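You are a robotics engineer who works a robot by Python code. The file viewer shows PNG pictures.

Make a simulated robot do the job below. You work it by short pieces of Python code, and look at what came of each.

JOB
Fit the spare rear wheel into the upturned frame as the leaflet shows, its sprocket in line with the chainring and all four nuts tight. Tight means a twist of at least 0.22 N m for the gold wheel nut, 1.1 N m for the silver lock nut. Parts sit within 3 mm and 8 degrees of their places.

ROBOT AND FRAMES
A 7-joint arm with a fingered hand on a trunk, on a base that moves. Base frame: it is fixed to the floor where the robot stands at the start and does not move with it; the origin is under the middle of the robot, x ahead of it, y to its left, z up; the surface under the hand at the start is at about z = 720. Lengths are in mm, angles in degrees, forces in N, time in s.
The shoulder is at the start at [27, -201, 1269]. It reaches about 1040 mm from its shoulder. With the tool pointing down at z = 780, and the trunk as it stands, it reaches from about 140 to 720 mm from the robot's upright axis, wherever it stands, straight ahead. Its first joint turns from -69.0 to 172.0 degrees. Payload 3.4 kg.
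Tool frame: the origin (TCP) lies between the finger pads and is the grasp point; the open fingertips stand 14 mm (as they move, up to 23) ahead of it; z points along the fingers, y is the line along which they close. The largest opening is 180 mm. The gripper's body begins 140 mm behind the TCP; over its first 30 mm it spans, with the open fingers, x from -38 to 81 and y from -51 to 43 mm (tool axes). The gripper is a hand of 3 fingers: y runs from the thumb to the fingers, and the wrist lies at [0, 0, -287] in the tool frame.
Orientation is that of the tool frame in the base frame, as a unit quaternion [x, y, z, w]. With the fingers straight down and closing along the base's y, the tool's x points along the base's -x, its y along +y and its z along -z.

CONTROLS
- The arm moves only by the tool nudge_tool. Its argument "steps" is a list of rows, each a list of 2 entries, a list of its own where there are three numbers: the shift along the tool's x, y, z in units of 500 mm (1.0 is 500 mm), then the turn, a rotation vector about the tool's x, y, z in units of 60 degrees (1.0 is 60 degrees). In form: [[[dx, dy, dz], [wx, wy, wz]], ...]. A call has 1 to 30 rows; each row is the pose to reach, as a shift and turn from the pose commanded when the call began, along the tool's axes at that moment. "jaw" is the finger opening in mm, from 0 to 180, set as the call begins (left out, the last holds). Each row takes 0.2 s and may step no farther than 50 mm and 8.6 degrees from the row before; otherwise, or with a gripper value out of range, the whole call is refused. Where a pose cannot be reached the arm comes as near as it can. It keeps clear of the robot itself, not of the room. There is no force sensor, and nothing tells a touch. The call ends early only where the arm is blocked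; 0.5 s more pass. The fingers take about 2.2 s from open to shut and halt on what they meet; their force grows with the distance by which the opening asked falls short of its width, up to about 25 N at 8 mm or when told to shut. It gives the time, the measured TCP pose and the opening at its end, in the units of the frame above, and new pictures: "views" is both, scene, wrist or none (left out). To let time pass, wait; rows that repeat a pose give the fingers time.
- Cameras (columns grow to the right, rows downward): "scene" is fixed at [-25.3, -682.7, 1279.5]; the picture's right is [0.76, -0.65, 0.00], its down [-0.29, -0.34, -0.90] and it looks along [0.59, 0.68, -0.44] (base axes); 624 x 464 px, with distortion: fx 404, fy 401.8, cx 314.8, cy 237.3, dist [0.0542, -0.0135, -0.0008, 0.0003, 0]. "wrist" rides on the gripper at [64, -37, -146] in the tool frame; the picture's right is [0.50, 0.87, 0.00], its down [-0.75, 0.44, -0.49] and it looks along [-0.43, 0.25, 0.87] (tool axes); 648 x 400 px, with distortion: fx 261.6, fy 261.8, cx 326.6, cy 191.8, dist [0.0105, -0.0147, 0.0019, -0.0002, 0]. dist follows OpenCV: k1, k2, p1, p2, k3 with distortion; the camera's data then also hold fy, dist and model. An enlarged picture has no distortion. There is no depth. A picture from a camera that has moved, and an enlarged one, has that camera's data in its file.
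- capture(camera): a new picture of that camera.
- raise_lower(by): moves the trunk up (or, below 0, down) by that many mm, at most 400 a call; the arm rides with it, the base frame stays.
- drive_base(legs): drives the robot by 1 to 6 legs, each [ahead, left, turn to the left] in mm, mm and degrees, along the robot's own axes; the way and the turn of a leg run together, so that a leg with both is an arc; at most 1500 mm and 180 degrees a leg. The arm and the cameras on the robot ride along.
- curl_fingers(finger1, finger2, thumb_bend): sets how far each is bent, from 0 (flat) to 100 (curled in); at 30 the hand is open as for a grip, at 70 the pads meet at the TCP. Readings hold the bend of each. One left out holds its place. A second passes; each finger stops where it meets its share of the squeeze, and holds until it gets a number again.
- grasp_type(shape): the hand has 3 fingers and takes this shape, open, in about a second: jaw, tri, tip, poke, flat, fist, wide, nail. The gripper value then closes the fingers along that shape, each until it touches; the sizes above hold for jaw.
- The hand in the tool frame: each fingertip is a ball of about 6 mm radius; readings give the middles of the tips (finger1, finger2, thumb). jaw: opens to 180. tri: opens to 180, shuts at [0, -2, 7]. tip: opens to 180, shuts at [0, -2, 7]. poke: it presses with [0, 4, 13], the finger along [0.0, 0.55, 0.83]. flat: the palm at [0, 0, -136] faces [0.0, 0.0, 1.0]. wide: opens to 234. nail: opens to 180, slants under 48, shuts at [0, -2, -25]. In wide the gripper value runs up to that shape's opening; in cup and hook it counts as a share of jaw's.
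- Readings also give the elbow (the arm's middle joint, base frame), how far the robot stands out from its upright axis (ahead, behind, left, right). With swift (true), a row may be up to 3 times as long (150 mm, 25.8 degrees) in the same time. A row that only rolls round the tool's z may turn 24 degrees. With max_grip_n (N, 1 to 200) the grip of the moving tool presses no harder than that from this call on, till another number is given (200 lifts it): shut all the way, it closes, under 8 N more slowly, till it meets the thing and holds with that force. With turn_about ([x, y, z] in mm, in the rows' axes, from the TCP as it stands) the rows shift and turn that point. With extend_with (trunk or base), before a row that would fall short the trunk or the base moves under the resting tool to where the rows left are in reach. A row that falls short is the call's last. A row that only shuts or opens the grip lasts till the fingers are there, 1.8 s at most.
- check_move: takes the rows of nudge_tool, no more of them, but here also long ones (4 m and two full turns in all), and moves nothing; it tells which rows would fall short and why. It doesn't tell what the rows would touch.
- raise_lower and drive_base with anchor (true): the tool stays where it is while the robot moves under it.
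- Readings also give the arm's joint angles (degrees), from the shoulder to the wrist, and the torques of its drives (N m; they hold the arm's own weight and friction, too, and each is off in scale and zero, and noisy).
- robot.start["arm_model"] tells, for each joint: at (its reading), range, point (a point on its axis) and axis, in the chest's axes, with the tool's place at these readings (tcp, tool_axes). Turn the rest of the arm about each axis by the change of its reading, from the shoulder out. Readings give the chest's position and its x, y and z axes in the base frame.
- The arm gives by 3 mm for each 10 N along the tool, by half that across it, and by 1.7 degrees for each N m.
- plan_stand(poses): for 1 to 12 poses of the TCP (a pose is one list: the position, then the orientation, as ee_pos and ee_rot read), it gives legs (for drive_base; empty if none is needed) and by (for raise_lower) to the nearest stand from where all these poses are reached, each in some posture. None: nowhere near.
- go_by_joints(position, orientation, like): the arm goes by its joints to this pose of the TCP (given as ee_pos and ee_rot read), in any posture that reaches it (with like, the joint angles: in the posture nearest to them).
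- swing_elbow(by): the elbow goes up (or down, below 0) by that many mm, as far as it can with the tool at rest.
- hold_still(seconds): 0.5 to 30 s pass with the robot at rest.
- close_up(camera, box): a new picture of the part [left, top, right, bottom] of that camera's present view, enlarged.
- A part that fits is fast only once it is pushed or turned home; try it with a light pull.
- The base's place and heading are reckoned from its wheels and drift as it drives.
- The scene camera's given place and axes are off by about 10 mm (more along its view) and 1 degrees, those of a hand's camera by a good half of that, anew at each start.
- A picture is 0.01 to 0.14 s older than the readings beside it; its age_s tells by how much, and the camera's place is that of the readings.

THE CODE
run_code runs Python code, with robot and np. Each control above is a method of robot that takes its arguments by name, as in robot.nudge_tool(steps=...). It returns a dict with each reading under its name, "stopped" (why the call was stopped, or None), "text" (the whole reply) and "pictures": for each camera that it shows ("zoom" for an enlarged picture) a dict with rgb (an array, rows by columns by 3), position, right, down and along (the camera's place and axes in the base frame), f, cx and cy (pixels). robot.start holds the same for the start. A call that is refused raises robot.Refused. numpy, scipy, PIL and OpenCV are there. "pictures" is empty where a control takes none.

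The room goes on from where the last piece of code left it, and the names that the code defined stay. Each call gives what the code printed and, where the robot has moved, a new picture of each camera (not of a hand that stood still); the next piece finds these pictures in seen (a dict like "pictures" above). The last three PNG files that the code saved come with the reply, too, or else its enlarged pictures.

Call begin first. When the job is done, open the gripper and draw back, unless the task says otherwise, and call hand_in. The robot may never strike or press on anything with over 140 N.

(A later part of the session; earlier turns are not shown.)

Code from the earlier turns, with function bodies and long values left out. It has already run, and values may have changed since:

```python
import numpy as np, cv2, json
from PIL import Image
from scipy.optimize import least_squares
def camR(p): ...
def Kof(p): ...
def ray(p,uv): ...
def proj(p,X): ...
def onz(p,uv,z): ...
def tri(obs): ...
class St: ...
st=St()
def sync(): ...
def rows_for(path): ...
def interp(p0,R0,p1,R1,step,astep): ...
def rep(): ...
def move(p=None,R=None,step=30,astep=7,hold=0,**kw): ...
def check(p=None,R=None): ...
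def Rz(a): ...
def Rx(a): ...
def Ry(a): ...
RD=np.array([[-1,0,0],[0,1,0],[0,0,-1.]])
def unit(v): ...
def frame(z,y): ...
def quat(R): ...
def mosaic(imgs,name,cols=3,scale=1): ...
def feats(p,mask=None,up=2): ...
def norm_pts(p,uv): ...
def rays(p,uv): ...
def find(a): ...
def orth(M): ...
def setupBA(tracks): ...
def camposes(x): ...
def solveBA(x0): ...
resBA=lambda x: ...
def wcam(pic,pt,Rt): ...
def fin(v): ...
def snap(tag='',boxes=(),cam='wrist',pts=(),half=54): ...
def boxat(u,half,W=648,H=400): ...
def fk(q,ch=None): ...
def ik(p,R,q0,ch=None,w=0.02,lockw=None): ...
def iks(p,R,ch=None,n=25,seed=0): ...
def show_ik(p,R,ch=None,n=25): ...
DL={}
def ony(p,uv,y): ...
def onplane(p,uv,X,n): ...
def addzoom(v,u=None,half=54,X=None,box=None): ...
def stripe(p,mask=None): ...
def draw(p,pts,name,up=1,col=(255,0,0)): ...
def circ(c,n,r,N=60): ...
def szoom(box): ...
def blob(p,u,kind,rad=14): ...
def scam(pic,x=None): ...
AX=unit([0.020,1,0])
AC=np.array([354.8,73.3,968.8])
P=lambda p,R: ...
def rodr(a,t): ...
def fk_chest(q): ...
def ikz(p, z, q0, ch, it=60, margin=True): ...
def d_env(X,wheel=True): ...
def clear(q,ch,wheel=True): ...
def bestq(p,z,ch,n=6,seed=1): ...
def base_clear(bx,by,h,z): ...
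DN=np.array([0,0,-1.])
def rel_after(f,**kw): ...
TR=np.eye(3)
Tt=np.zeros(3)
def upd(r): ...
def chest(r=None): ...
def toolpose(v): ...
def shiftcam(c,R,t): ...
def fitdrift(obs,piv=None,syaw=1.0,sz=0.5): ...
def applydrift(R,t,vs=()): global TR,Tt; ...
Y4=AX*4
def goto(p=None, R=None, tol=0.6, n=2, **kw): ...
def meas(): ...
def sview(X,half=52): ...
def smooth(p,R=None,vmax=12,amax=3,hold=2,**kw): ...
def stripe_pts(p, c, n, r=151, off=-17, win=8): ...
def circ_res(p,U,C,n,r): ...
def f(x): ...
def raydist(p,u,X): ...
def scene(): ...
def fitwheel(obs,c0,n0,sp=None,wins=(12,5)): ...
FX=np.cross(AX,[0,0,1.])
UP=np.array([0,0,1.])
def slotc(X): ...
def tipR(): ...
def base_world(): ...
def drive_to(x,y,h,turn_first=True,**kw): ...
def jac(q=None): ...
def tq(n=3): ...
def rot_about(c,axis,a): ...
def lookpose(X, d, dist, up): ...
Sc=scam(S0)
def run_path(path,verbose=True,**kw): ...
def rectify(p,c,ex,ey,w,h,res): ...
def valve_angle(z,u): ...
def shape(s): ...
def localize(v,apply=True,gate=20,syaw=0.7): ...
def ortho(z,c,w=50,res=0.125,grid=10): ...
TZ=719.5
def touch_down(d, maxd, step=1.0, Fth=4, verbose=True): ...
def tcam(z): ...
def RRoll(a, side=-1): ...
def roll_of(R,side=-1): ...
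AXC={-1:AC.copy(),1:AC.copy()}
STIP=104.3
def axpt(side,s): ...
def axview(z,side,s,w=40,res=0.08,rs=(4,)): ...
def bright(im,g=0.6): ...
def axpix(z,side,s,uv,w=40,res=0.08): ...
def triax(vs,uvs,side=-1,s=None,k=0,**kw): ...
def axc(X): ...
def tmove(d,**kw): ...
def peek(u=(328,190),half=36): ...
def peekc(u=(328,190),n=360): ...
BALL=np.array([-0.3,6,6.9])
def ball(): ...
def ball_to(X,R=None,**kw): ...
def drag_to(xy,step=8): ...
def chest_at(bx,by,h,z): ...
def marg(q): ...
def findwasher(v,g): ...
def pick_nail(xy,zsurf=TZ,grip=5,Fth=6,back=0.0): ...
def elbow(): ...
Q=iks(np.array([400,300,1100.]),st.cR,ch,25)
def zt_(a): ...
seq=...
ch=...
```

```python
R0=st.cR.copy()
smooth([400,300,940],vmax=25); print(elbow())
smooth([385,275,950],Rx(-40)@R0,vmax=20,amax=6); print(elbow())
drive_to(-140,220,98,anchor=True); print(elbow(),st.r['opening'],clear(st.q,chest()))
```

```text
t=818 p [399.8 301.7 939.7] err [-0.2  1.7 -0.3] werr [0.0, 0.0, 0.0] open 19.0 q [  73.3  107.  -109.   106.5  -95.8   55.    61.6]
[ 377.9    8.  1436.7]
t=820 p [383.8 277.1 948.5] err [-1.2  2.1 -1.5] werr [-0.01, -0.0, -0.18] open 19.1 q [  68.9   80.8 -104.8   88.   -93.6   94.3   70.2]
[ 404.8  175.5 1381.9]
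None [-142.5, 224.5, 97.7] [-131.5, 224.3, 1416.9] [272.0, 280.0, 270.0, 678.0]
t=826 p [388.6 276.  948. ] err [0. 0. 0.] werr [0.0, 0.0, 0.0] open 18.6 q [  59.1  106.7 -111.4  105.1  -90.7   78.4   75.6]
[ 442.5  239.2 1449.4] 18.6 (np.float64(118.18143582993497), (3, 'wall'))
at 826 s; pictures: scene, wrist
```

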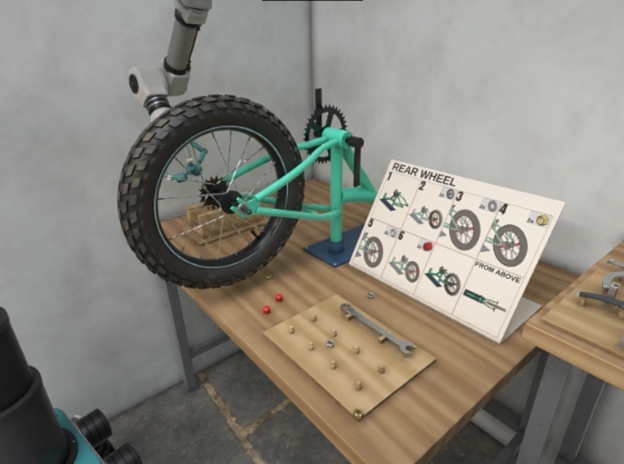

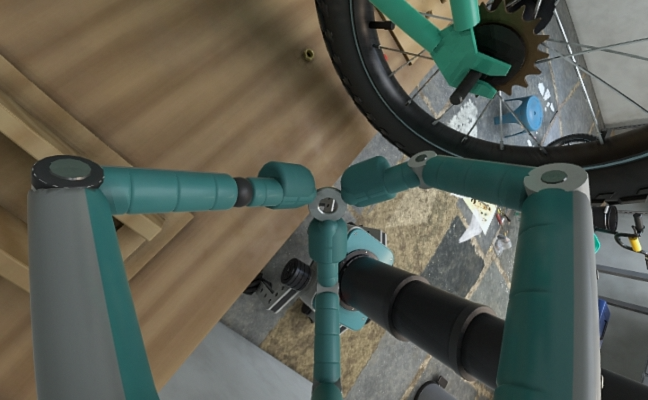

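```python
aL=roll_of(Rx(-90)@R0,1); print(aL)
smooth([372,245,960],Rx(-70)@R0,vmax=15,amax=5); print(elbow(),clear(st.q,chest()))
print(check(AC+AX*140,RRoll(aL,1)))
smooth(AC+AX*140,RRoll(aL,1),vmax=15,amax=5); print(elbow(),clear(st.q,chest()))
AXC[1]=AC.copy()
v=snap('axL',pts=[axpt(1,80)],half=60)
_=draw(v['zc'][0],np.r_[[DL[k]+Y4 for k in DL],circ(axpt(1,STIP),AX,3.9,20)],'a.png',2)
_=draw(v['c'],np.r_[circ(AC+AX*20.6,AX,155.08)],'b.png',2)
```

```text
70.82296449615261
t=829 p [371.5 244.6 961.1] err [-0.5 -0.4  1.1] werr [0.01, 0.01, 0.07] open 18.6 q [  52.2   86.7 -114.9   89.   -81.    96.4   76.7]
[ 435.9  348.8 1375.9] (np.float64(63.64950255062763), (3, 'wall'))
every row is in reach
fingertips at the last pose, as now bent (base frame): [[349.0, 241.0, 985.0], [341.0, 242.0, 961.0], [366.0, 241.0, 966.0]]
t=831 p [356.1 212.7 970.3] err [-1.5 -0.6  1.5] werr [-0.17, -0.18, 0.09] open 18.5 q [  44.    74.2 -119.4   76.8  -72.9  105.2   74.4]
[ 409.7  396.5 1310.5] (np.float64(78.62474841736082), (3, 'wall'))
at 831 s; pictures: scene, wrist, a.png, b.png
```

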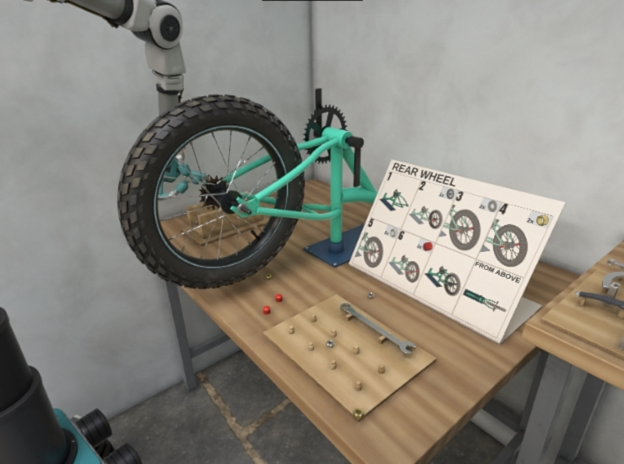

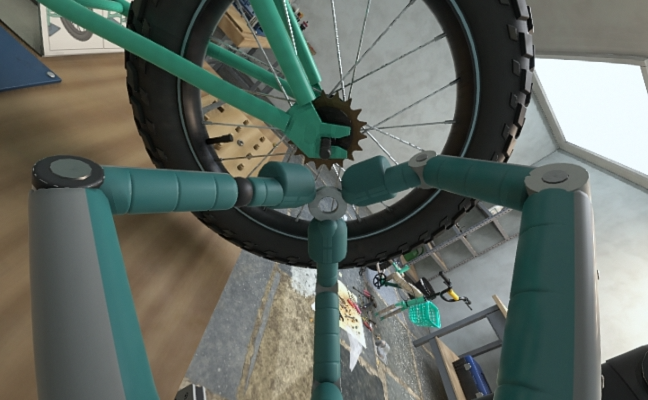

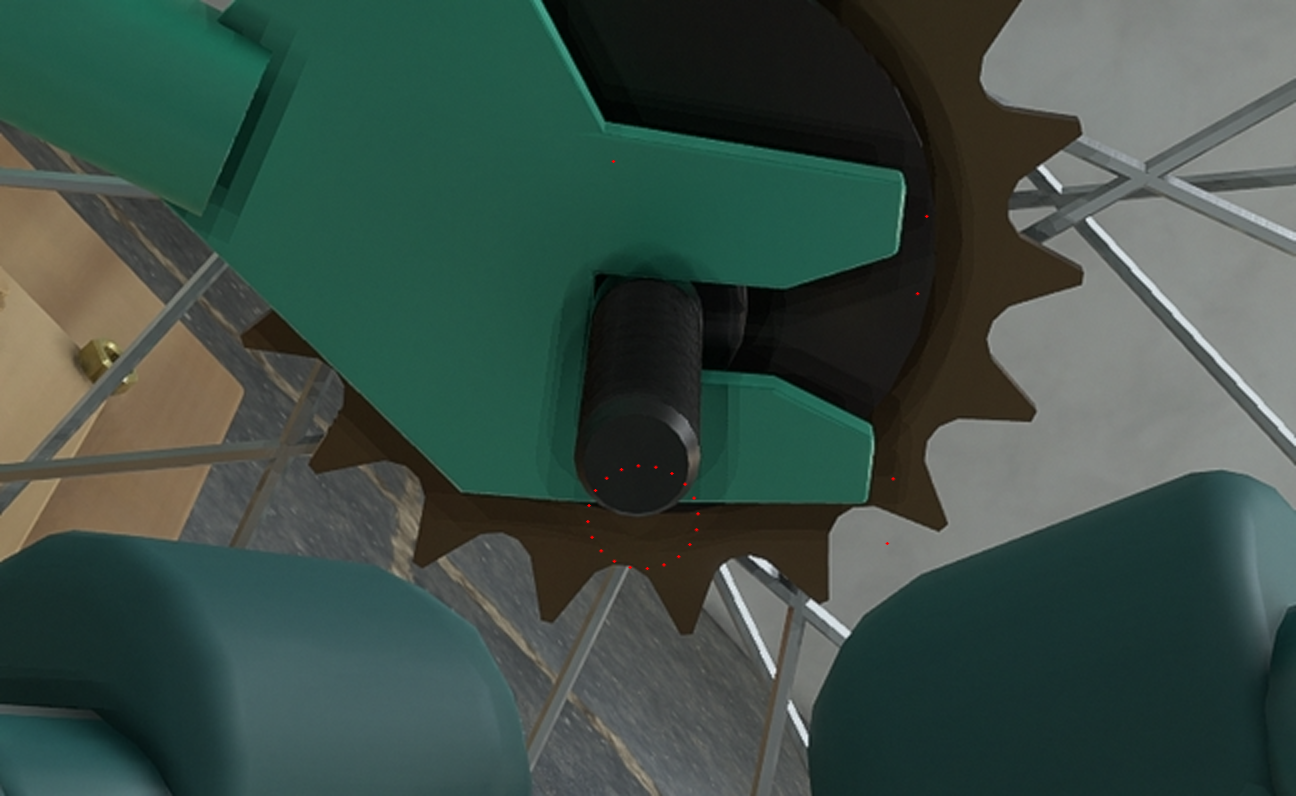

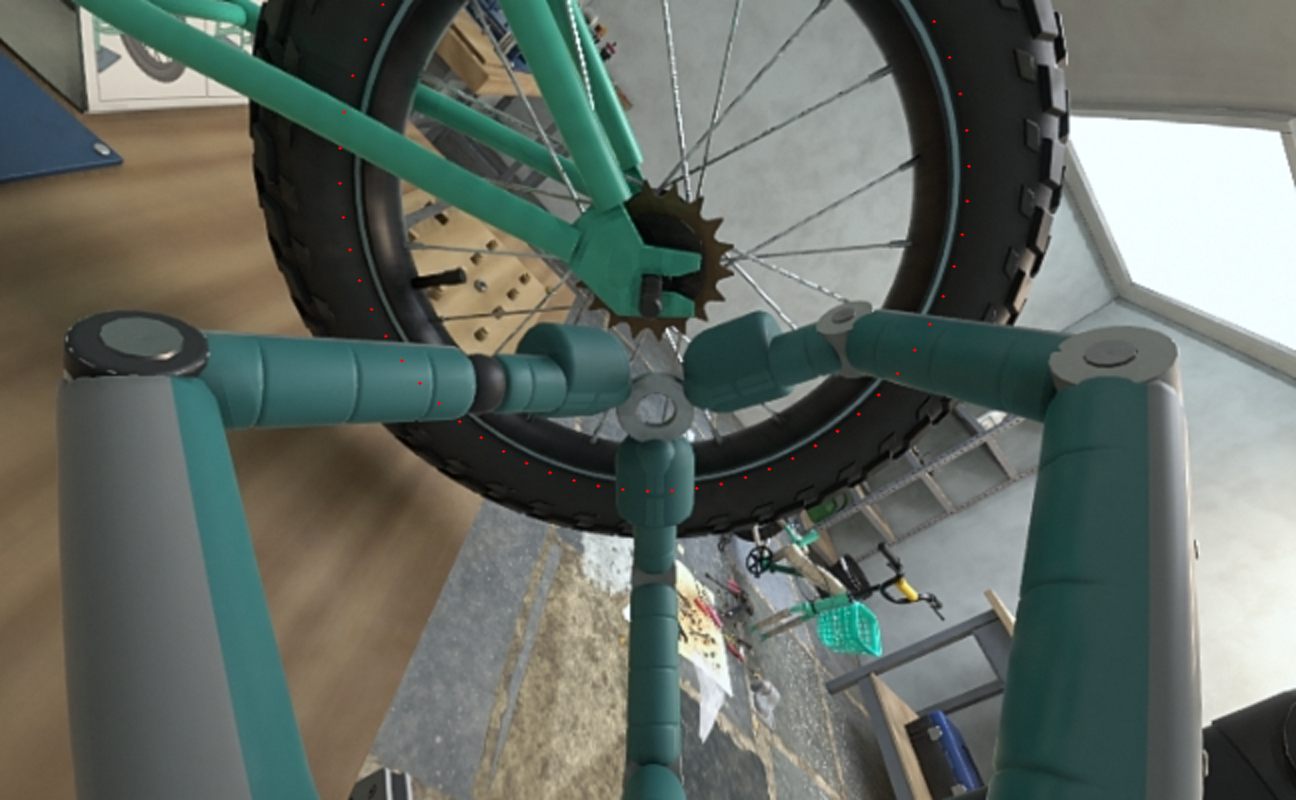

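```python
ACT=AC-FX*0.6+UP*0.8
def stripe_pts2(p,C,n,r,win,mask=None):
    im=p['rgb'].astype(np.float32); g=cv2.GaussianBlur(im[...,2]+im[...,1]-1.2*im[...,0],(0,0),0.7)
    P_=circ(C,n,r,240); ok_=((P_-p['position'])@p['along'])>60; P_=P_[ok_]
    U=proj(p,P_); U2=proj(p,C+(P_-C)*1.02); out=[]; s=np.arange(-win,win+.01,0.25)
    for u,u2 in zip(U,U2):
        d=unit(u2-u); xy=u+s[:,None]*d
        if xy.min()<2 or xy[:,0].max()>im.shape[1]-3 or xy[:,1].max()>im.shape[0]-3: continue
        mx,my=xy[None,:,0].astype(np.float32),xy[None,:,1].astype(np.float32)
        val=cv2.remap(g,mx,my,cv2.INTER_LINEAR)[0]
        if np.median(val)>45 or max(val[0],val[-1])>55: continue
        k=val.argmax(); col=cv2.remap(im,mx,my,cv2.INTER_LINEAR)[0][k]
        if val[k]-np.median(val)<14 or k<6 or k>len(s)-7 or col[2]-col[0]<6 or col[1]-col[2]>10: continue
        w=np.maximum(val-(val[k]+np.median(val))/2,0)*(np.abs(s-s[k])<3.5); out.append((xy*w[:,None]).sum(0)/w.sum())
    return np.array(out)
def loc_wheel(v,side,obs=(),wins=(14,6),apply=True,x0=None):
    C=ACT+side*AX*20.6; piv=AC+side*AX*100
    def T(x): R=Rz(x[2]); return R,piv-R@piv+[x[0],x[1],x[3]]
    x=np.zeros(4) if x0 is None else np.array(x0,float)
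    for w in wins:
        U=stripe_pts2(shiftcam(v['c'],*T(x)),C,AX,155.08,w)
        def f(x):
            return np.r_[circ_res(shiftcam(v['c'],*T(x)),U,C,AX,155.08)/0.6,np.ravel([raydist(shiftcam(c,*T(x)),u,X)/0.25 for c,u,X in obs]),x[2]/3,x[3]/3]
        s=least_squares(f,x,loss='soft_l1'); s=least_squares(f,s.x,loss='cauchy'); x=s.x
    print('loc_wheel',np.round(x,2).tolist(),len(U),'med',np.median(np.abs(s.fun[:len(U)])*0.6).round(2),np.round(s.fun[len(U):-2]*0.25,1))
    if apply: applydrift(*T(x),[v])
    return x
x=loc_wheel(v,1,apply=False)
z=v['zc'][0]
obs=[(z,(u[0]/2,u[1]/2),X) for u,X in [((606,130),DL['knee']+Y4),((903,180),DL['upTipO']+Y4),((896,256),DL['upTipI']+Y4),((871,437),DL['loTipI']+Y4),((865,502),DL['loTipO']+Y4),((636,464),ACT+AX*STIP)]]
x=loc_wheel(v,1,obs,x0=x)
print(base_world(),st.p)
```

```text
loc_wheel [-0.32, 13.3, 0.85, 1.25] 127 med 0.04 []
loc_wheel [0.1, 13.27, 0.73, 1.31] 126 med 0.04 [ 0.  -0.1  0.   0.2 -0.1  0.   0.1 -0.2  0.2 -0.5  0.5 -0.4]
(np.float64(-137.66457763878458), np.float64(228.53003514797243), np.float64(98.3874392734942)) [355.7 225.9 971.6]
at 831 s; pictures: none, as the robot has not moved
```

```python
AXC[1]=ACT.copy()
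goto(axpt(1,STIP+15),RRoll(aL,1))
VS=[]
for a in (aL+60,aL-60,aL-180):
    move(R=RRoll(a,1),astep=12,hold=2,verbose=False); w=snap('ax',boxes=[boxat((328,185),54)]); VS.append(w)
    print(st.q,elbow(),clear(st.q,chest())); loc_wheel(w,1,apply=False,wins=(6,))
mosaic([bright(axview(w['zc'][0],1,STIP)) for w in VS],'a.png',3)
print([axc(w['tp']) for w in VS],axc(st.cp))
Image.fromarray(bright(cv2.resize(w['z'][0]['rgb'],None,fx=1.5,fy=1.5,interpolation=cv2.INTER_CUBIC),0.7)).save('b.png')
```

```text
t=833 p [356.9 191.1 969.2] err [-0.4 -0.1 -1. ] werr [-0.27, -0.06, 0.25] open 18.3 q [  42.7   75.4 -122.2   79.   -72.4  100.9   74.5]
[  42.9   75.4 -122.5   79.3  -72.3  100.6  134.8] [ 412.   400.5 1314.9] (np.float64(100.53038038189152), (3, 'wall'))
loc_wheel [-2.29, -0.26, 0.26, 0.71] 100 med 0.04 []
[  41.1   76.1 -119.6   79.5  -73.2  101.5   14.8] [ 413.3  396.  1317.7] (np.float64(99.79348867218198), (3, 'wall'))
loc_wheel [-1.28, 0.35, 0.47, -0.66] 137 med 0.05 []
[  37.6   76.8 -114.9   79.8  -74.4  102.7 -104.7] [ 413.2  388.4 1316.7] (np.float64(99.40335373293482), (3, 'wall'))
loc_wheel [-2.58, -0.04, 0.71, -0.19] 122 med 0.04 []
[array([ -0.4,   0.4, 118. ]), array([ -0.7,   2.2, 118.4]), array([ -0. ,   3.8, 119. ])] [  0.2   1.4 117.9]
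at 840 s; pictures: scene, wrist, a.png, b.png
```

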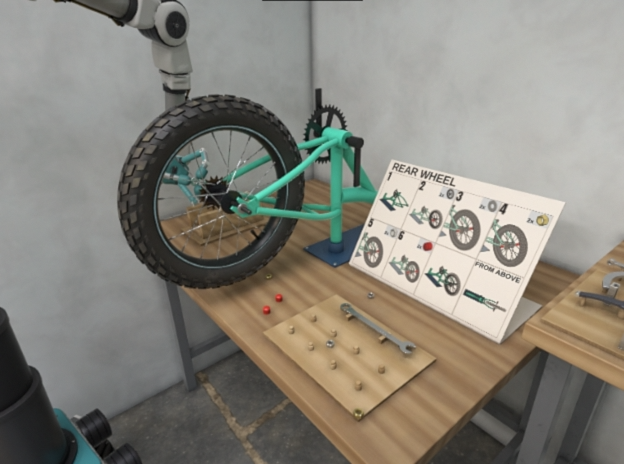

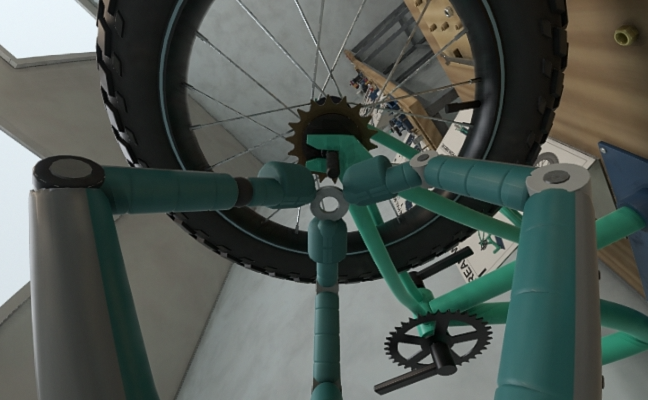

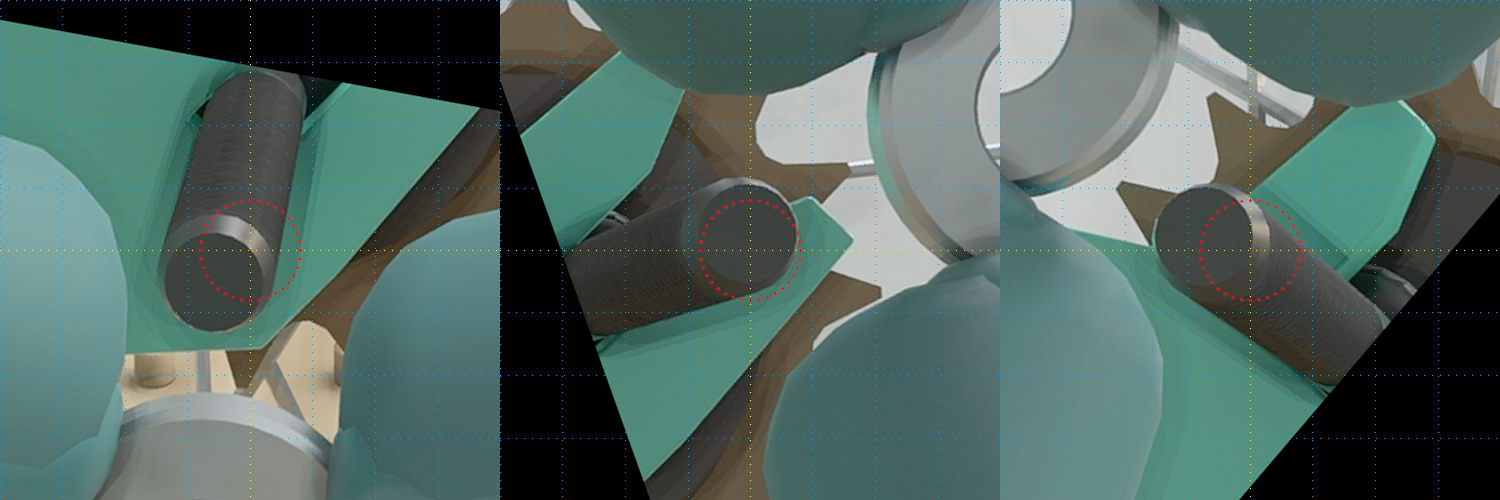

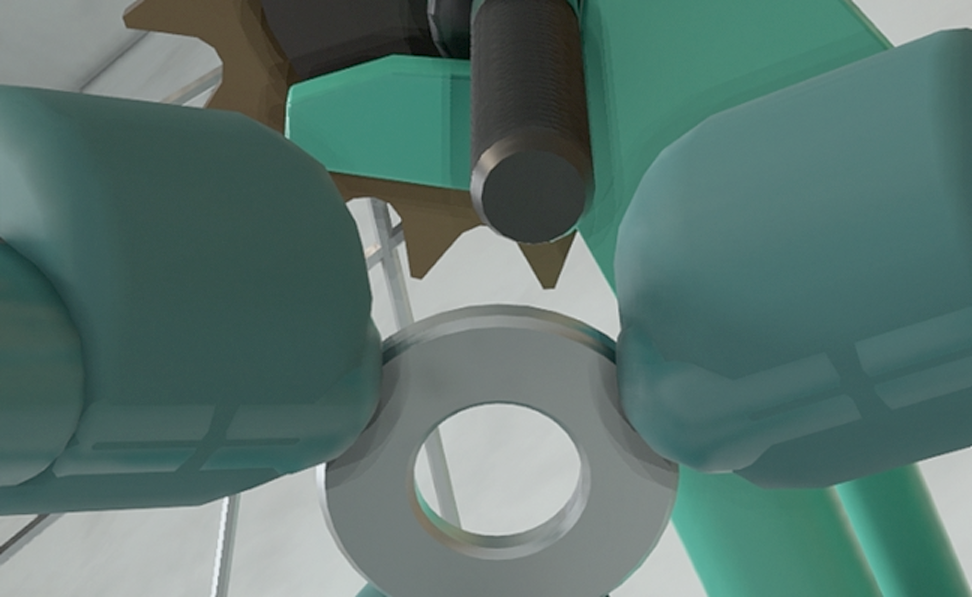

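```python
AXC[1]=ACT+FX*2.25+UP*0.1+AX*3.9
w=VS[2]; zt=tcam(w['z'][0])
wash=onz(zt,(503/1.5,478/1.5),-26); zt_tip=(axpt(1,STIP)-w['tp'])@(-AX)
tipT=onz(zt,(533/1.5,196/1.5),zt_tip); print(wash,tipT, w['tR'].T@(axpt(1,STIP)-w['tp']))
tmove([tipT[0]-wash[0],tipT[1]-wash[1],tipT[2]+24-5],step=8,hold=2)
v=snap('ins',boxes=[boxat((328,200),54)]); print(axc(v['tp']),axc(st.cp))
Image.fromarray(bright(cv2.resize(v['z'][0]['rgb'],None,fx=1.5,fy=1.5,interpolation=cv2.INTER_CUBIC),0.7)).save('a.png')
```

```text
[  0.1   1.2 -26. ] [ 2.4  2.6 10.8] [ 2.2  2.5 10.8]
t=842 p [358.4 162.3 969.1] err [1.1 0.9 1.5] werr [-0.07, -0.24, 0.39] open 18.6 q [  34.9   77.4 -115.6   81.4  -74.6   99.  -104.3]
[ 1.1  0.3 88.6] [ 0.7 -1.2 88.1]
at 842 s; pictures: scene, wrist, a.png
```

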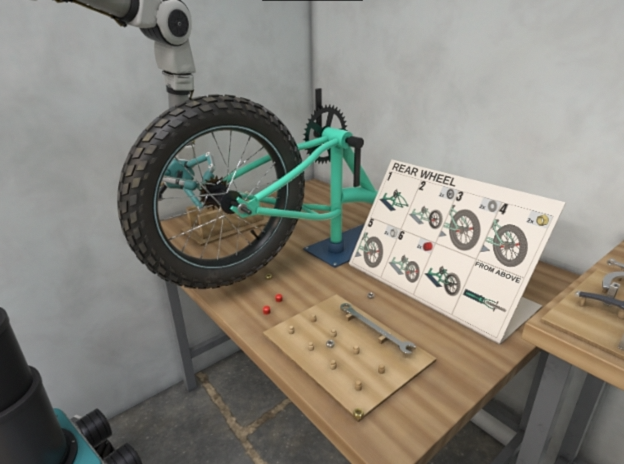

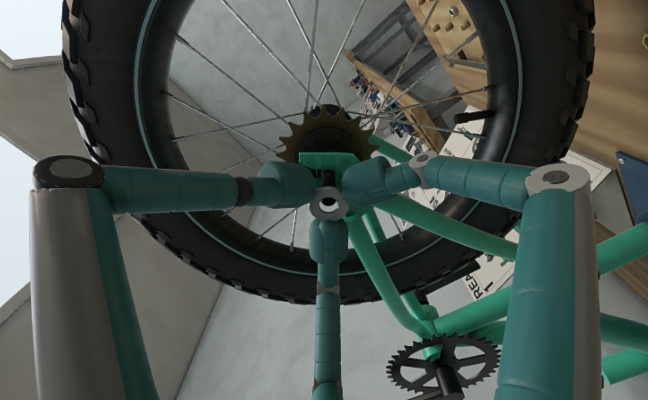

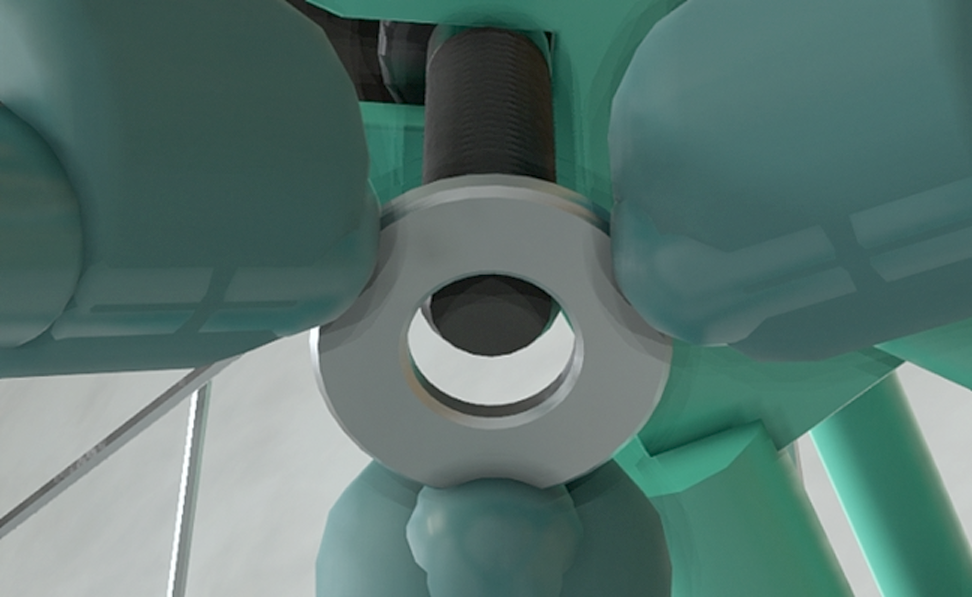

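```python
ims=[]
for k in range(4):
    tmove([0,0,2.5],step=1.25,hold=2,verbose=False); ims.append(peekc((328,200))); print(axc(meas()[0]),st.r['joint torques'],st.r['opening'])
mosaic(ims,'a.png',4,1.1)
```

```text
[ 0.5  0.7 85.7] [5.49, 14.26, 0.62, -2.24, -0.08, 0.62, 0.33] 19.0
[ 0.5 -0.5 83.1] [4.78, 13.31, 0.3, -2.72, 0.02, 0.51, 0.28] 18.2
[ 0.  -0.7 81.9] [3.63, 14.48, -0.52, -2.54, -0.29, 0.48, 0.27] 18.3
[ 1.4 -1.6 78.2] [5.38, 13.48, 0.65, -1.41, 0.28, 0.16, 0.3] 8.8
at 846 s; pictures: scene, wrist, a.png
```

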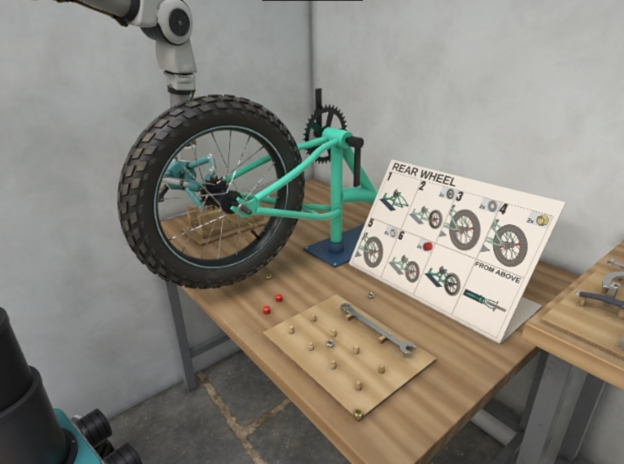

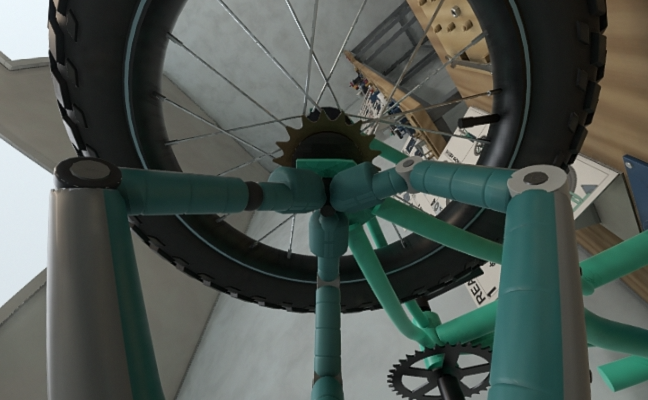

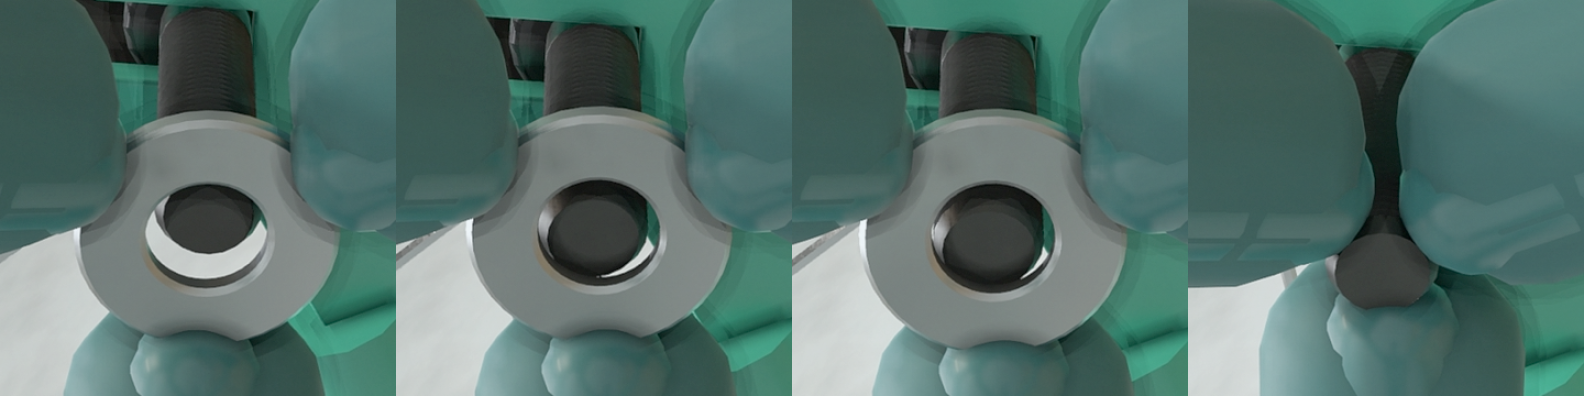

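```python
move(jaw=40,hold=5,verbose=False)
tmove([0,0,-60],step=15,hold=1)
zs=sview([380,200,740],110); Image.fromarray(zs['rgb']).save('a.png')
move(R=RRoll(aL+60,1),astep=15,hold=2,jaw=100)
```

```text
t=850 p [357.3 211.2 968.9] err [-1.  -0.2  1.3] werr [0.02, -0.24, 0.26] open 39.9 q [  39.9   75.2 -116.    77.5  -73.7  104.1 -105.3]
STOPPED None ['out of reach, approached as far as the arm can: row 5 (row 5: joint 7 at its end (1 is at the shoulder); short by 0.0 mm and 9.0 degrees)']
t=851 p [358.  212.3 967. ] err [0. 0. 0.] werr [0.0, 0.0, 0.0] open 99.4 q [  31.2   75.3 -104.9   76.3  -76.1  106.5 -171.4]
at 851 s; pictures: scene, wrist, a.png
```

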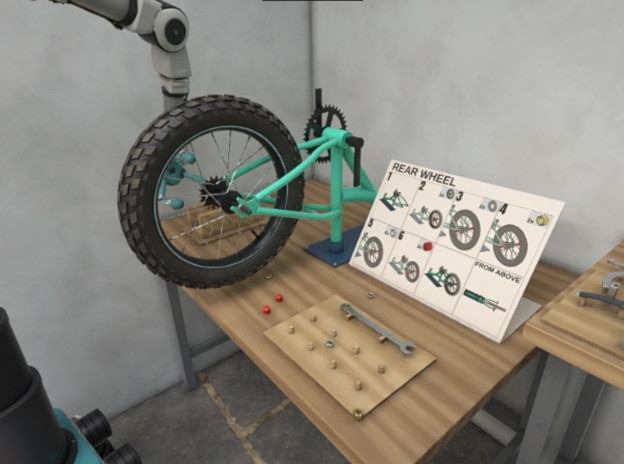

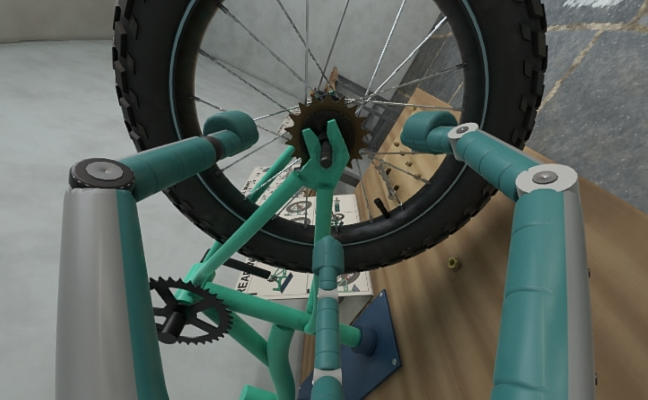

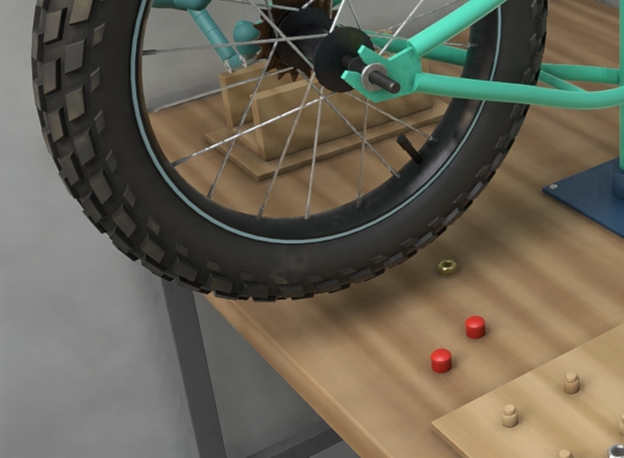

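```python
def roll(da,step=20,adv=0,hold=1,**kw):
    n=int(np.ceil(abs(da)/step)); path=[(st.cp+st.cR[:,2]*adv*i/n,st.cR@Rz(da*i/n)) for i in range(1,n+1)]
    return run_path(path+[path[-1]]*hold,**kw)
roll(240,verbose=False); print(roll_of(st.cR,1))
move([385,275,950],Rx(-35)@R0,hold=2,jaw=150); print(elbow())
v=snap('search')
```

```text
64.94867173435469
t=858 p [384.4 273.2 952.3] err [-0.6 -1.8  2.3] werr [0.2, 0.29, 0.07] open 149.9 q [  44.2  111.  -103.1  109.8  -88.9   66.4   74.9]
[ 436.1  249.  1489.7]
at 858 s; pictures: scene, wrist
```

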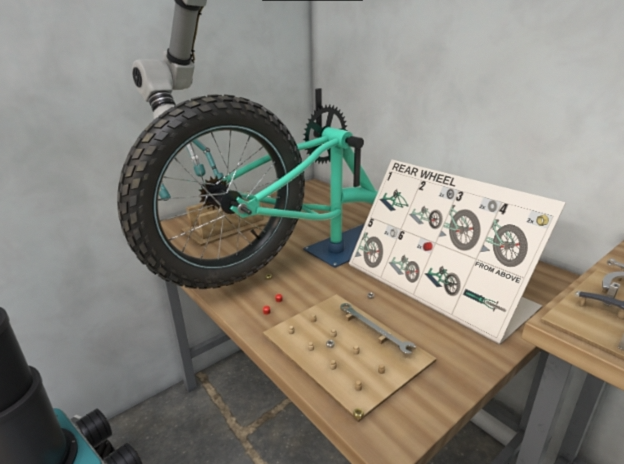

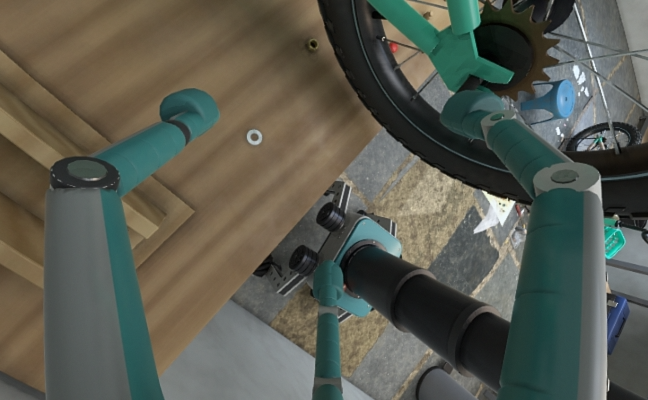

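```python
print('washer',onz(v['c'],(254,137),721.5),'gold',onz(v['c'],(312,45),724))
def seg(a,b,r,n=6): return [(np.array(a,float)+(np.array(b,float)-np.array(a,float))*t,r) for t in np.linspace(0,1,n)]
POKE=seg([0,2,2],[0,-8,-13],11,3)+seg([0,-8,-13],[0,-16,-24],7,2)+seg([0,-16,-24],[0,-47,-66],8)+seg([0,-47,-66],[0,-30,-136],10)
for sx in(-1,1): POKE+=seg([sx*16,9,-43],[sx*28,16,-47],11,2)+seg([sx*28,16,-47],[sx*44,25.5,-52],7,2)+seg([sx*44,25.5,-52],[sx*72,41.5,-90],8)+seg([sx*72,41.5,-90],[sx*26,15,-136],10)
POKE+=seg([0,0,-170],[0,0,-240],43)+seg([0,0,-287],[0,0,-287],60,1)+seg([66,-38,-160],[66,-38,-160],28,1)
def hand_clear(p,R,model):
    X=np.array([p+R@a for a,r in model]); r=np.array([r for a,r in model])
    d=X-AC; s=d@AX; rad=np.hypot(d@FX,d@UP)
    tire=np.hypot(rad-181,s)-31-r
    out=dict(tire=tire.min(),table=(X[:,2]-TZ-r)[3:].min())
    def cap(a,b,rr):
        a=np.array(a,float);b=np.array(b,float);t=np.clip((X-a)@(b-a)/((b-a)@(b-a)),0,1);return (np.linalg.norm(X-a-t[:,None]*(b-a),axis=1)-rr-r).min()
    out['axle']=cap(AC-AX*112,AC+AX*112,9)
    out['stays']=min(cap(AC+sg*AX*71+[10,0,-10],AC+sg*AX*68+e,12) for sg in(-1,1) for e in ([170,0,45],[170,0,-60]))
    out['stand']=(d_env(X)['stand']-r).min()
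    return {k:round(float(x)) for k,x in out.items()}
for t in (42,46,50):
  for yw in (0,-10,-20):
    R=Rz(yw)@Rx(-t)@Rz(180)@RD; b=np.array([436,88,738.])+Rz(yw)@[0,-5,0]
    print(t,yw,hand_clear(b-R@BALL,R,POKE))
```

```text
washer [421.1 240.2 721.5] gold [454.9  80.9 724. ]
42 0 {'tire': -3, 'table': 17, 'axle': 59, 'stays': 38, 'stand': 109}
42 -10 {'tire': 3, 'table': 17, 'axle': 80, 'stays': 33, 'stand': 112}
42 -20 {'tire': -3, 'table': 17, 'axle': 101, 'stays': 25, 'stand': 116}
46 0 {'tire': 0, 'table': 15, 'axle': 73, 'stays': 50, 'stand': 91}
46 -10 {'tire': 7, 'table': 15, 'axle': 94, 'stays': 44, 'stand': 92}
46 -20 {'tire': 3, 'table': 15, 'axle': 112, 'stays': 36, 'stand': 97}
50 0 {'tire': 4, 'table': 14, 'axle': 88, 'stays': 62, 'stand': 71}
50 -10 {'tire': 11, 'table': 14, 'axle': 106, 'stays': 56, 'stand': 73}
50 -20 {'tire': 10, 'table': 14, 'axle': 123, 'stays': 47, 'stand': 77}
at 858 s; pictures: none, as the robot has not moved
```

```python
RG=Rz(-12)@Rx(-48)@Rz(180)@RD
b=np.array([455,81,738.])+Rz(-12)@[0,-4,0]; print(hand_clear(b-RG@BALL,RG,POKE))
shape('poke')
p1=np.array([475,215,850.])-RG@BALL; print(hand_clear(p1,RG,POKE),check(p1,RG))
move(p1,RG); print(elbow(),clear(st.q,chest()))
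p2=np.array([470,128,762.]); print(hand_clear(p2-RG@BALL,RG,POKE),check(p2-RG@BALL,RG))
ball_to(p2,RG,step=15); print(elbow(),clear(st.q,chest()))
v=snap('g1',pts=[[455,81,727]],half=54)
Image.fromarray(ortho(v['zc'][0],[455,81,727.5],60,0.1)).save('a.png')
```

```text
{'tire': 6, 'table': 14, 'axle': 116, 'stays': 41, 'stand': 86}
{'tire': 109, 'table': 126, 'axle': 93, 'stays': 75, 'stand': 73} every row is in reach
fingertips at the last pose, as now bent (base frame): [[489.0, 234.0, 884.0], [466.0, 240.0, 884.0], [470.0, 205.0, 849.0]]
t=862 p [477.  225.1 852.9] err [-0.2  1.2  2.7] werr [0.15, 0.15, -0.21] open 0.0 q [  39.4   90.  -120.9   71.2  -61.5   63.3  -16.1]
[ 436.8  338.2 1387.7] (np.float64(105.16607196551655), (4, 'stand'))
{'tire': 42, 'table': 38, 'axle': 108, 'stays': 42, 'stand': 76} every row is in reach
fingertips at the last pose, as now bent (base frame): [[485.0, 150.0, 800.0], [459.0, 156.0, 800.0], [464.0, 120.0, 758.0]]
t=866 p [471.7 137.4 762.2] err [-1.4  0.8  1.7] werr [0.2, 0.23, 0.26] open 0.0 q [  17.6   77.1 -120.7   61.6  -42.9   47.3  -27. ]
[ 417.3  347.7 1308.4] (np.float64(36.978359837264236), (4, 'frame'))
at 866 s; pictures: scene, wrist, a.png
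```

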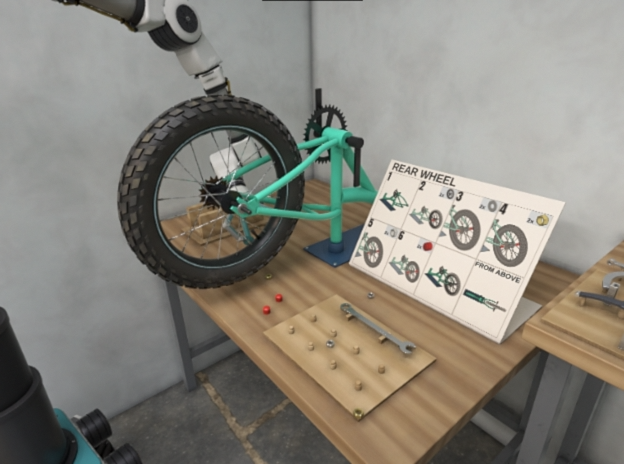

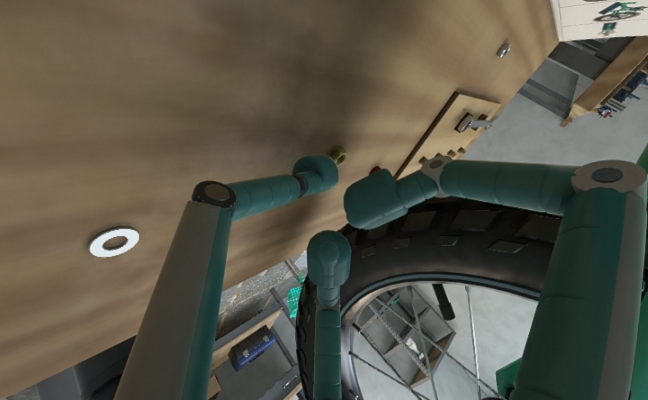

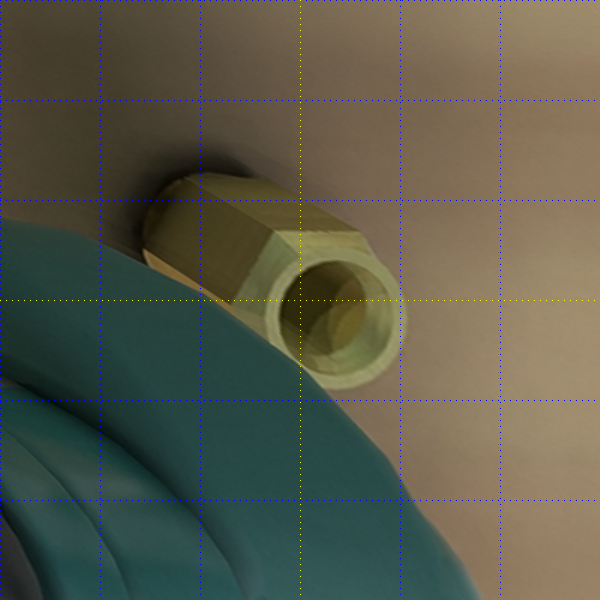

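```python
b=np.array([454.5,80,744.])+Rz(-12)@[0,-5,0]
move(st.cp+[-8,-25,-17],step=8,verbose=False)
ball_to(b,step=6)
touch_down(DN,12,1.0,3); print(ball())
ims=[peekc((328,175),398)]
drag_to([460,100],4); drag_to([475,150],6); drag_to([500,245],6)
move(st.cp+[0,0,14],step=5,verbose=False); move(st.cp+[0,0,70],hold=1); print(elbow(),clear(st.q,chest()))
mosaic(ims,'a.png',4,1)
```

```text
t=870 p [455.6  85.6 745. ] err [-1.   3.7 -0.5] werr [-0.24, -0.07, -0.22] open 0.0 q [  10.2   74.4 -120.3   62.4  -37.9   40.6  -29.3]
[(-741.0, 1.5), (-742.9, 3.4)]
[455.3  77.2 742.8]
[457.5  94.6 742.3] 0.5
[476.9 151.6 741.6] -0.2
[499.7 246.  742.1] 0.3
t=884 p [501.8 253.  825.9] err [ 0.  -0.6 -0.1] werr [0.18, -0.04, 0.51] open 0.0 q [  35.4   83.2 -119.    60.   -55.8   65.3  -21.6]
[ 430.7  361.2 1351. ] (np.float64(74.90474275270708), (4, 'stand'))
at 885 s; pictures: scene, wrist, a.png
```

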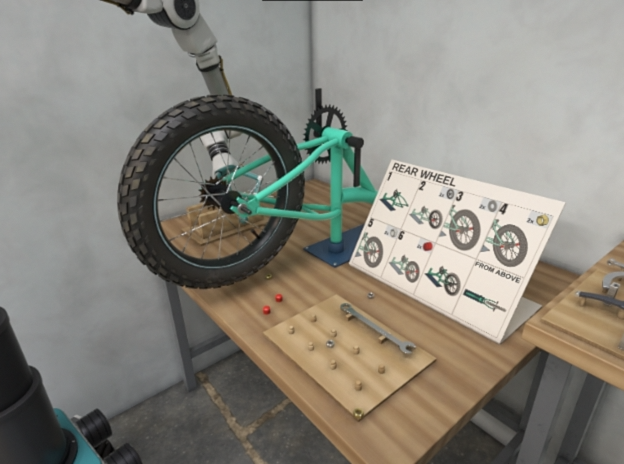

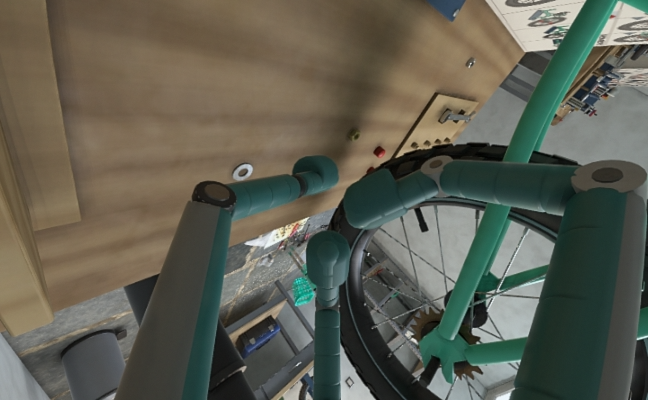

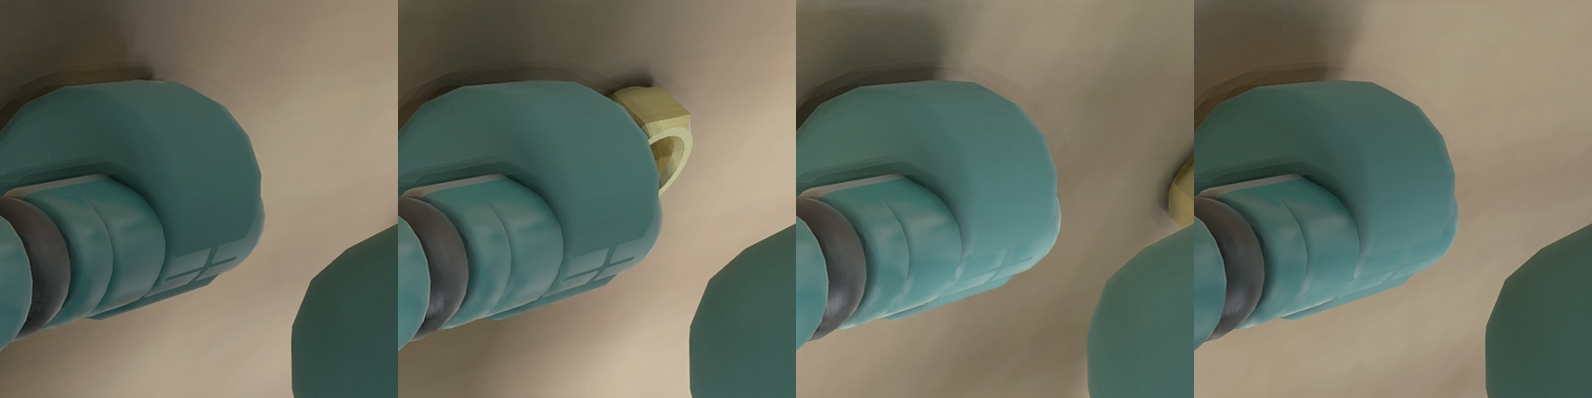

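```python
ct=tcam(seen['wrist'])
for n,u in [('th knee',(213,196)),('th joint',(301,184)),('th cap',(318,174))]: print(n,onplane(ct,u,np.zeros(3),[1,0,0]))
for n,u in [('f1 knee',(607,182)),('f1 joint',(437,172)),('f1 cap',(378,198))]: print(n,onplane(ct,u,np.zeros(3),[0.5,-0.866,0]))
v=snap('g1',pts=[[455,81,727]],half=54)
sp=sview([455,81,727],52)
print(proj(sp,[455,81,724]))
X,e=tri([(v['zc'][0],proj(v['zc'][0],onz(v['c'],(354,135),724))),(Sc,(268.3,276))]); print(X,e)
```

```text
th knee [  0.  -50.4 -61.2]
th joint [  0.  -17.2 -19.3]
th cap [ 0.  -7.4  3.8]
f1 knee [ 76.2  44.  -82.7]
f1 joint [ 47.5  27.4 -42.2]
f1 cap [ 23.3  13.5 -41.6]
[314.1 236. ]
[454.3  79.1 724.3] [1.0, 1.0]
at 885 s; pictures: 1091_zoom.png, 1092_zoom.png
```

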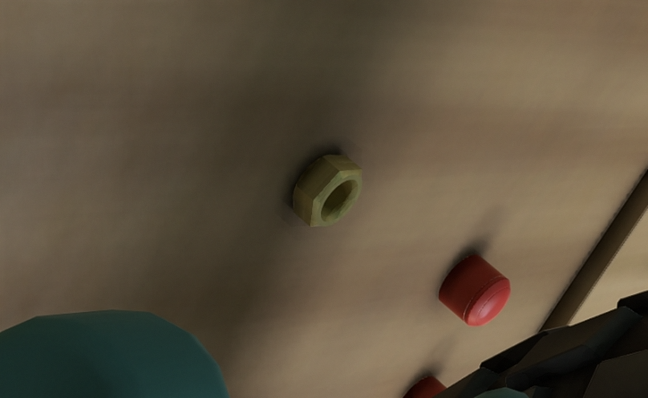

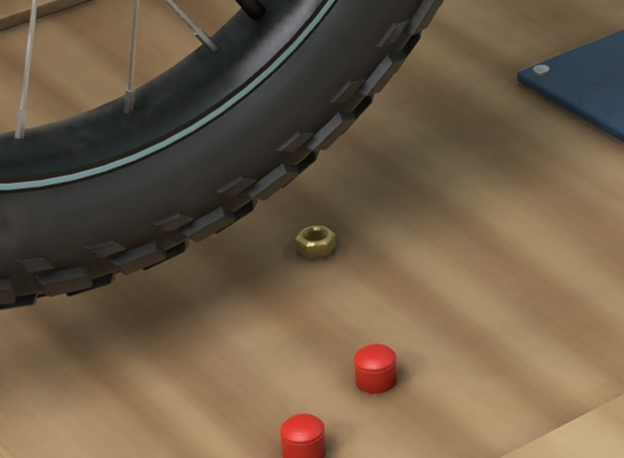

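```python
import inspect
print(POKE, BALL)
v=snap('resume',pts=[[454.5,79.5,724],[421,240,721]],half=60)
from PIL import Image
Image.fromarray(v['pic']['rgb']).resize((1296,800)).save('a.png')
Image.fromarray(robot.capture(camera='scene')['pictures']['scene']['rgb']).resize((1248,928)).save('b.png')
```

```text
[(array([0., 2., 2.]), 11), (array([ 0. , -3. , -5.5]), 11), (array([  0.,  -8., -13.]), 11), (array([  0.,  -8., -13.]), 7), (array([  0., -16., -24.]), 7), (array([  0., -16., -24.]), 8), (array([  0. , -22.2, -32.4]), 8), (array([  0. , -28.4, -40.8]), 8), (array([  0. , -34.6, -49.2]), 8), (array([  0. , -40.8, -57.6]), 8), (array([  0., -47., -66.]), 8), (array([  0., -47., -66.]), 10), (array([  0. , -43.6, -80. ]), 10), (array([  0. , -40.2, -94. ]), 10), (array([   0. ,  -36.8, -108. ]), 10), (array([   0. ,  -33.4, -122. ]), 10), (array([   0.,  -30., -136.]), 10), (array([-16.,   9., -43.]), 11), (array([-28.,  16., -47.]), 11), (array([-28.,  16., -47.]), 7), (array([-44. ,  25.5, -52. ]), 7), (array([-44. ,  25.5, -52. ]), 8), (array([-49.6,  28.7, -59.6]), 8), (array([-55.2,  31.9, -67.2]), 8), (array([-60.8,  35.1, -74.8]), 8), (array([-66.4,  38.3, -82.4]), 8), (array([-72. ,  41.5, -90. ]), 8), (array([-72. ,  41.5, -90. ]), 10), (array([-62.8,  36.2, -99.2]), 10), (array([ -53.6,   30.9, -108.4]), 10), (array([ -44.4,   25.6, -117.6]), 10), (array([ -35.2,   20.3, -126.8]), 10), (array([ -26.,   15., -136.]), 10), (array([ 16.,   9., -43.]), 11), (array([ 28.,  16., -47.]), 11), (array([ 28.,  16., -47.]), 7), (array([ 44. ,  25.5, -52. ]), 7), (array([ 44. ,  25.5, -52. ]), 8), (array([ 49.6,  28.7, -59.6]), 8), (array([ 55.2,  31.9, -67.2]), 8), (array([ 60.8,  35.1, -74.8]), 8), (array([ 66.4,  38.3, -82.4]), 8), (array([ 72. ,  41.5, -90. ]),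 8), (array([ 72. ,  41.5, -90. ]), 10), (array([ 62.8,  36.2, -99.2]), 10), (array([  53.6,   30.9, -108.4]), 10), (array([  44.4,   25.6, -117.6]), 10), (array([  35.2,   20.3, -126.8]), 10), (array([  26.,   15., -136.]), 10), (array([   0.,    0., -170.]), 43), (array([   0.,    0., -184.]), 43), (array([   0.,    0., -198.]), 43), (array([   0.,    0., -212.]), 43), (array([   0.,    0., -226.]), 43), (array([   0.,    0., -240.]), 43), (array([   0.,    0., -287.]), 60), (array([  66.,  -38., -160.]), 28)] [-0.3  6.   6.9]
at 885 s; pictures: a.png, b.png
```

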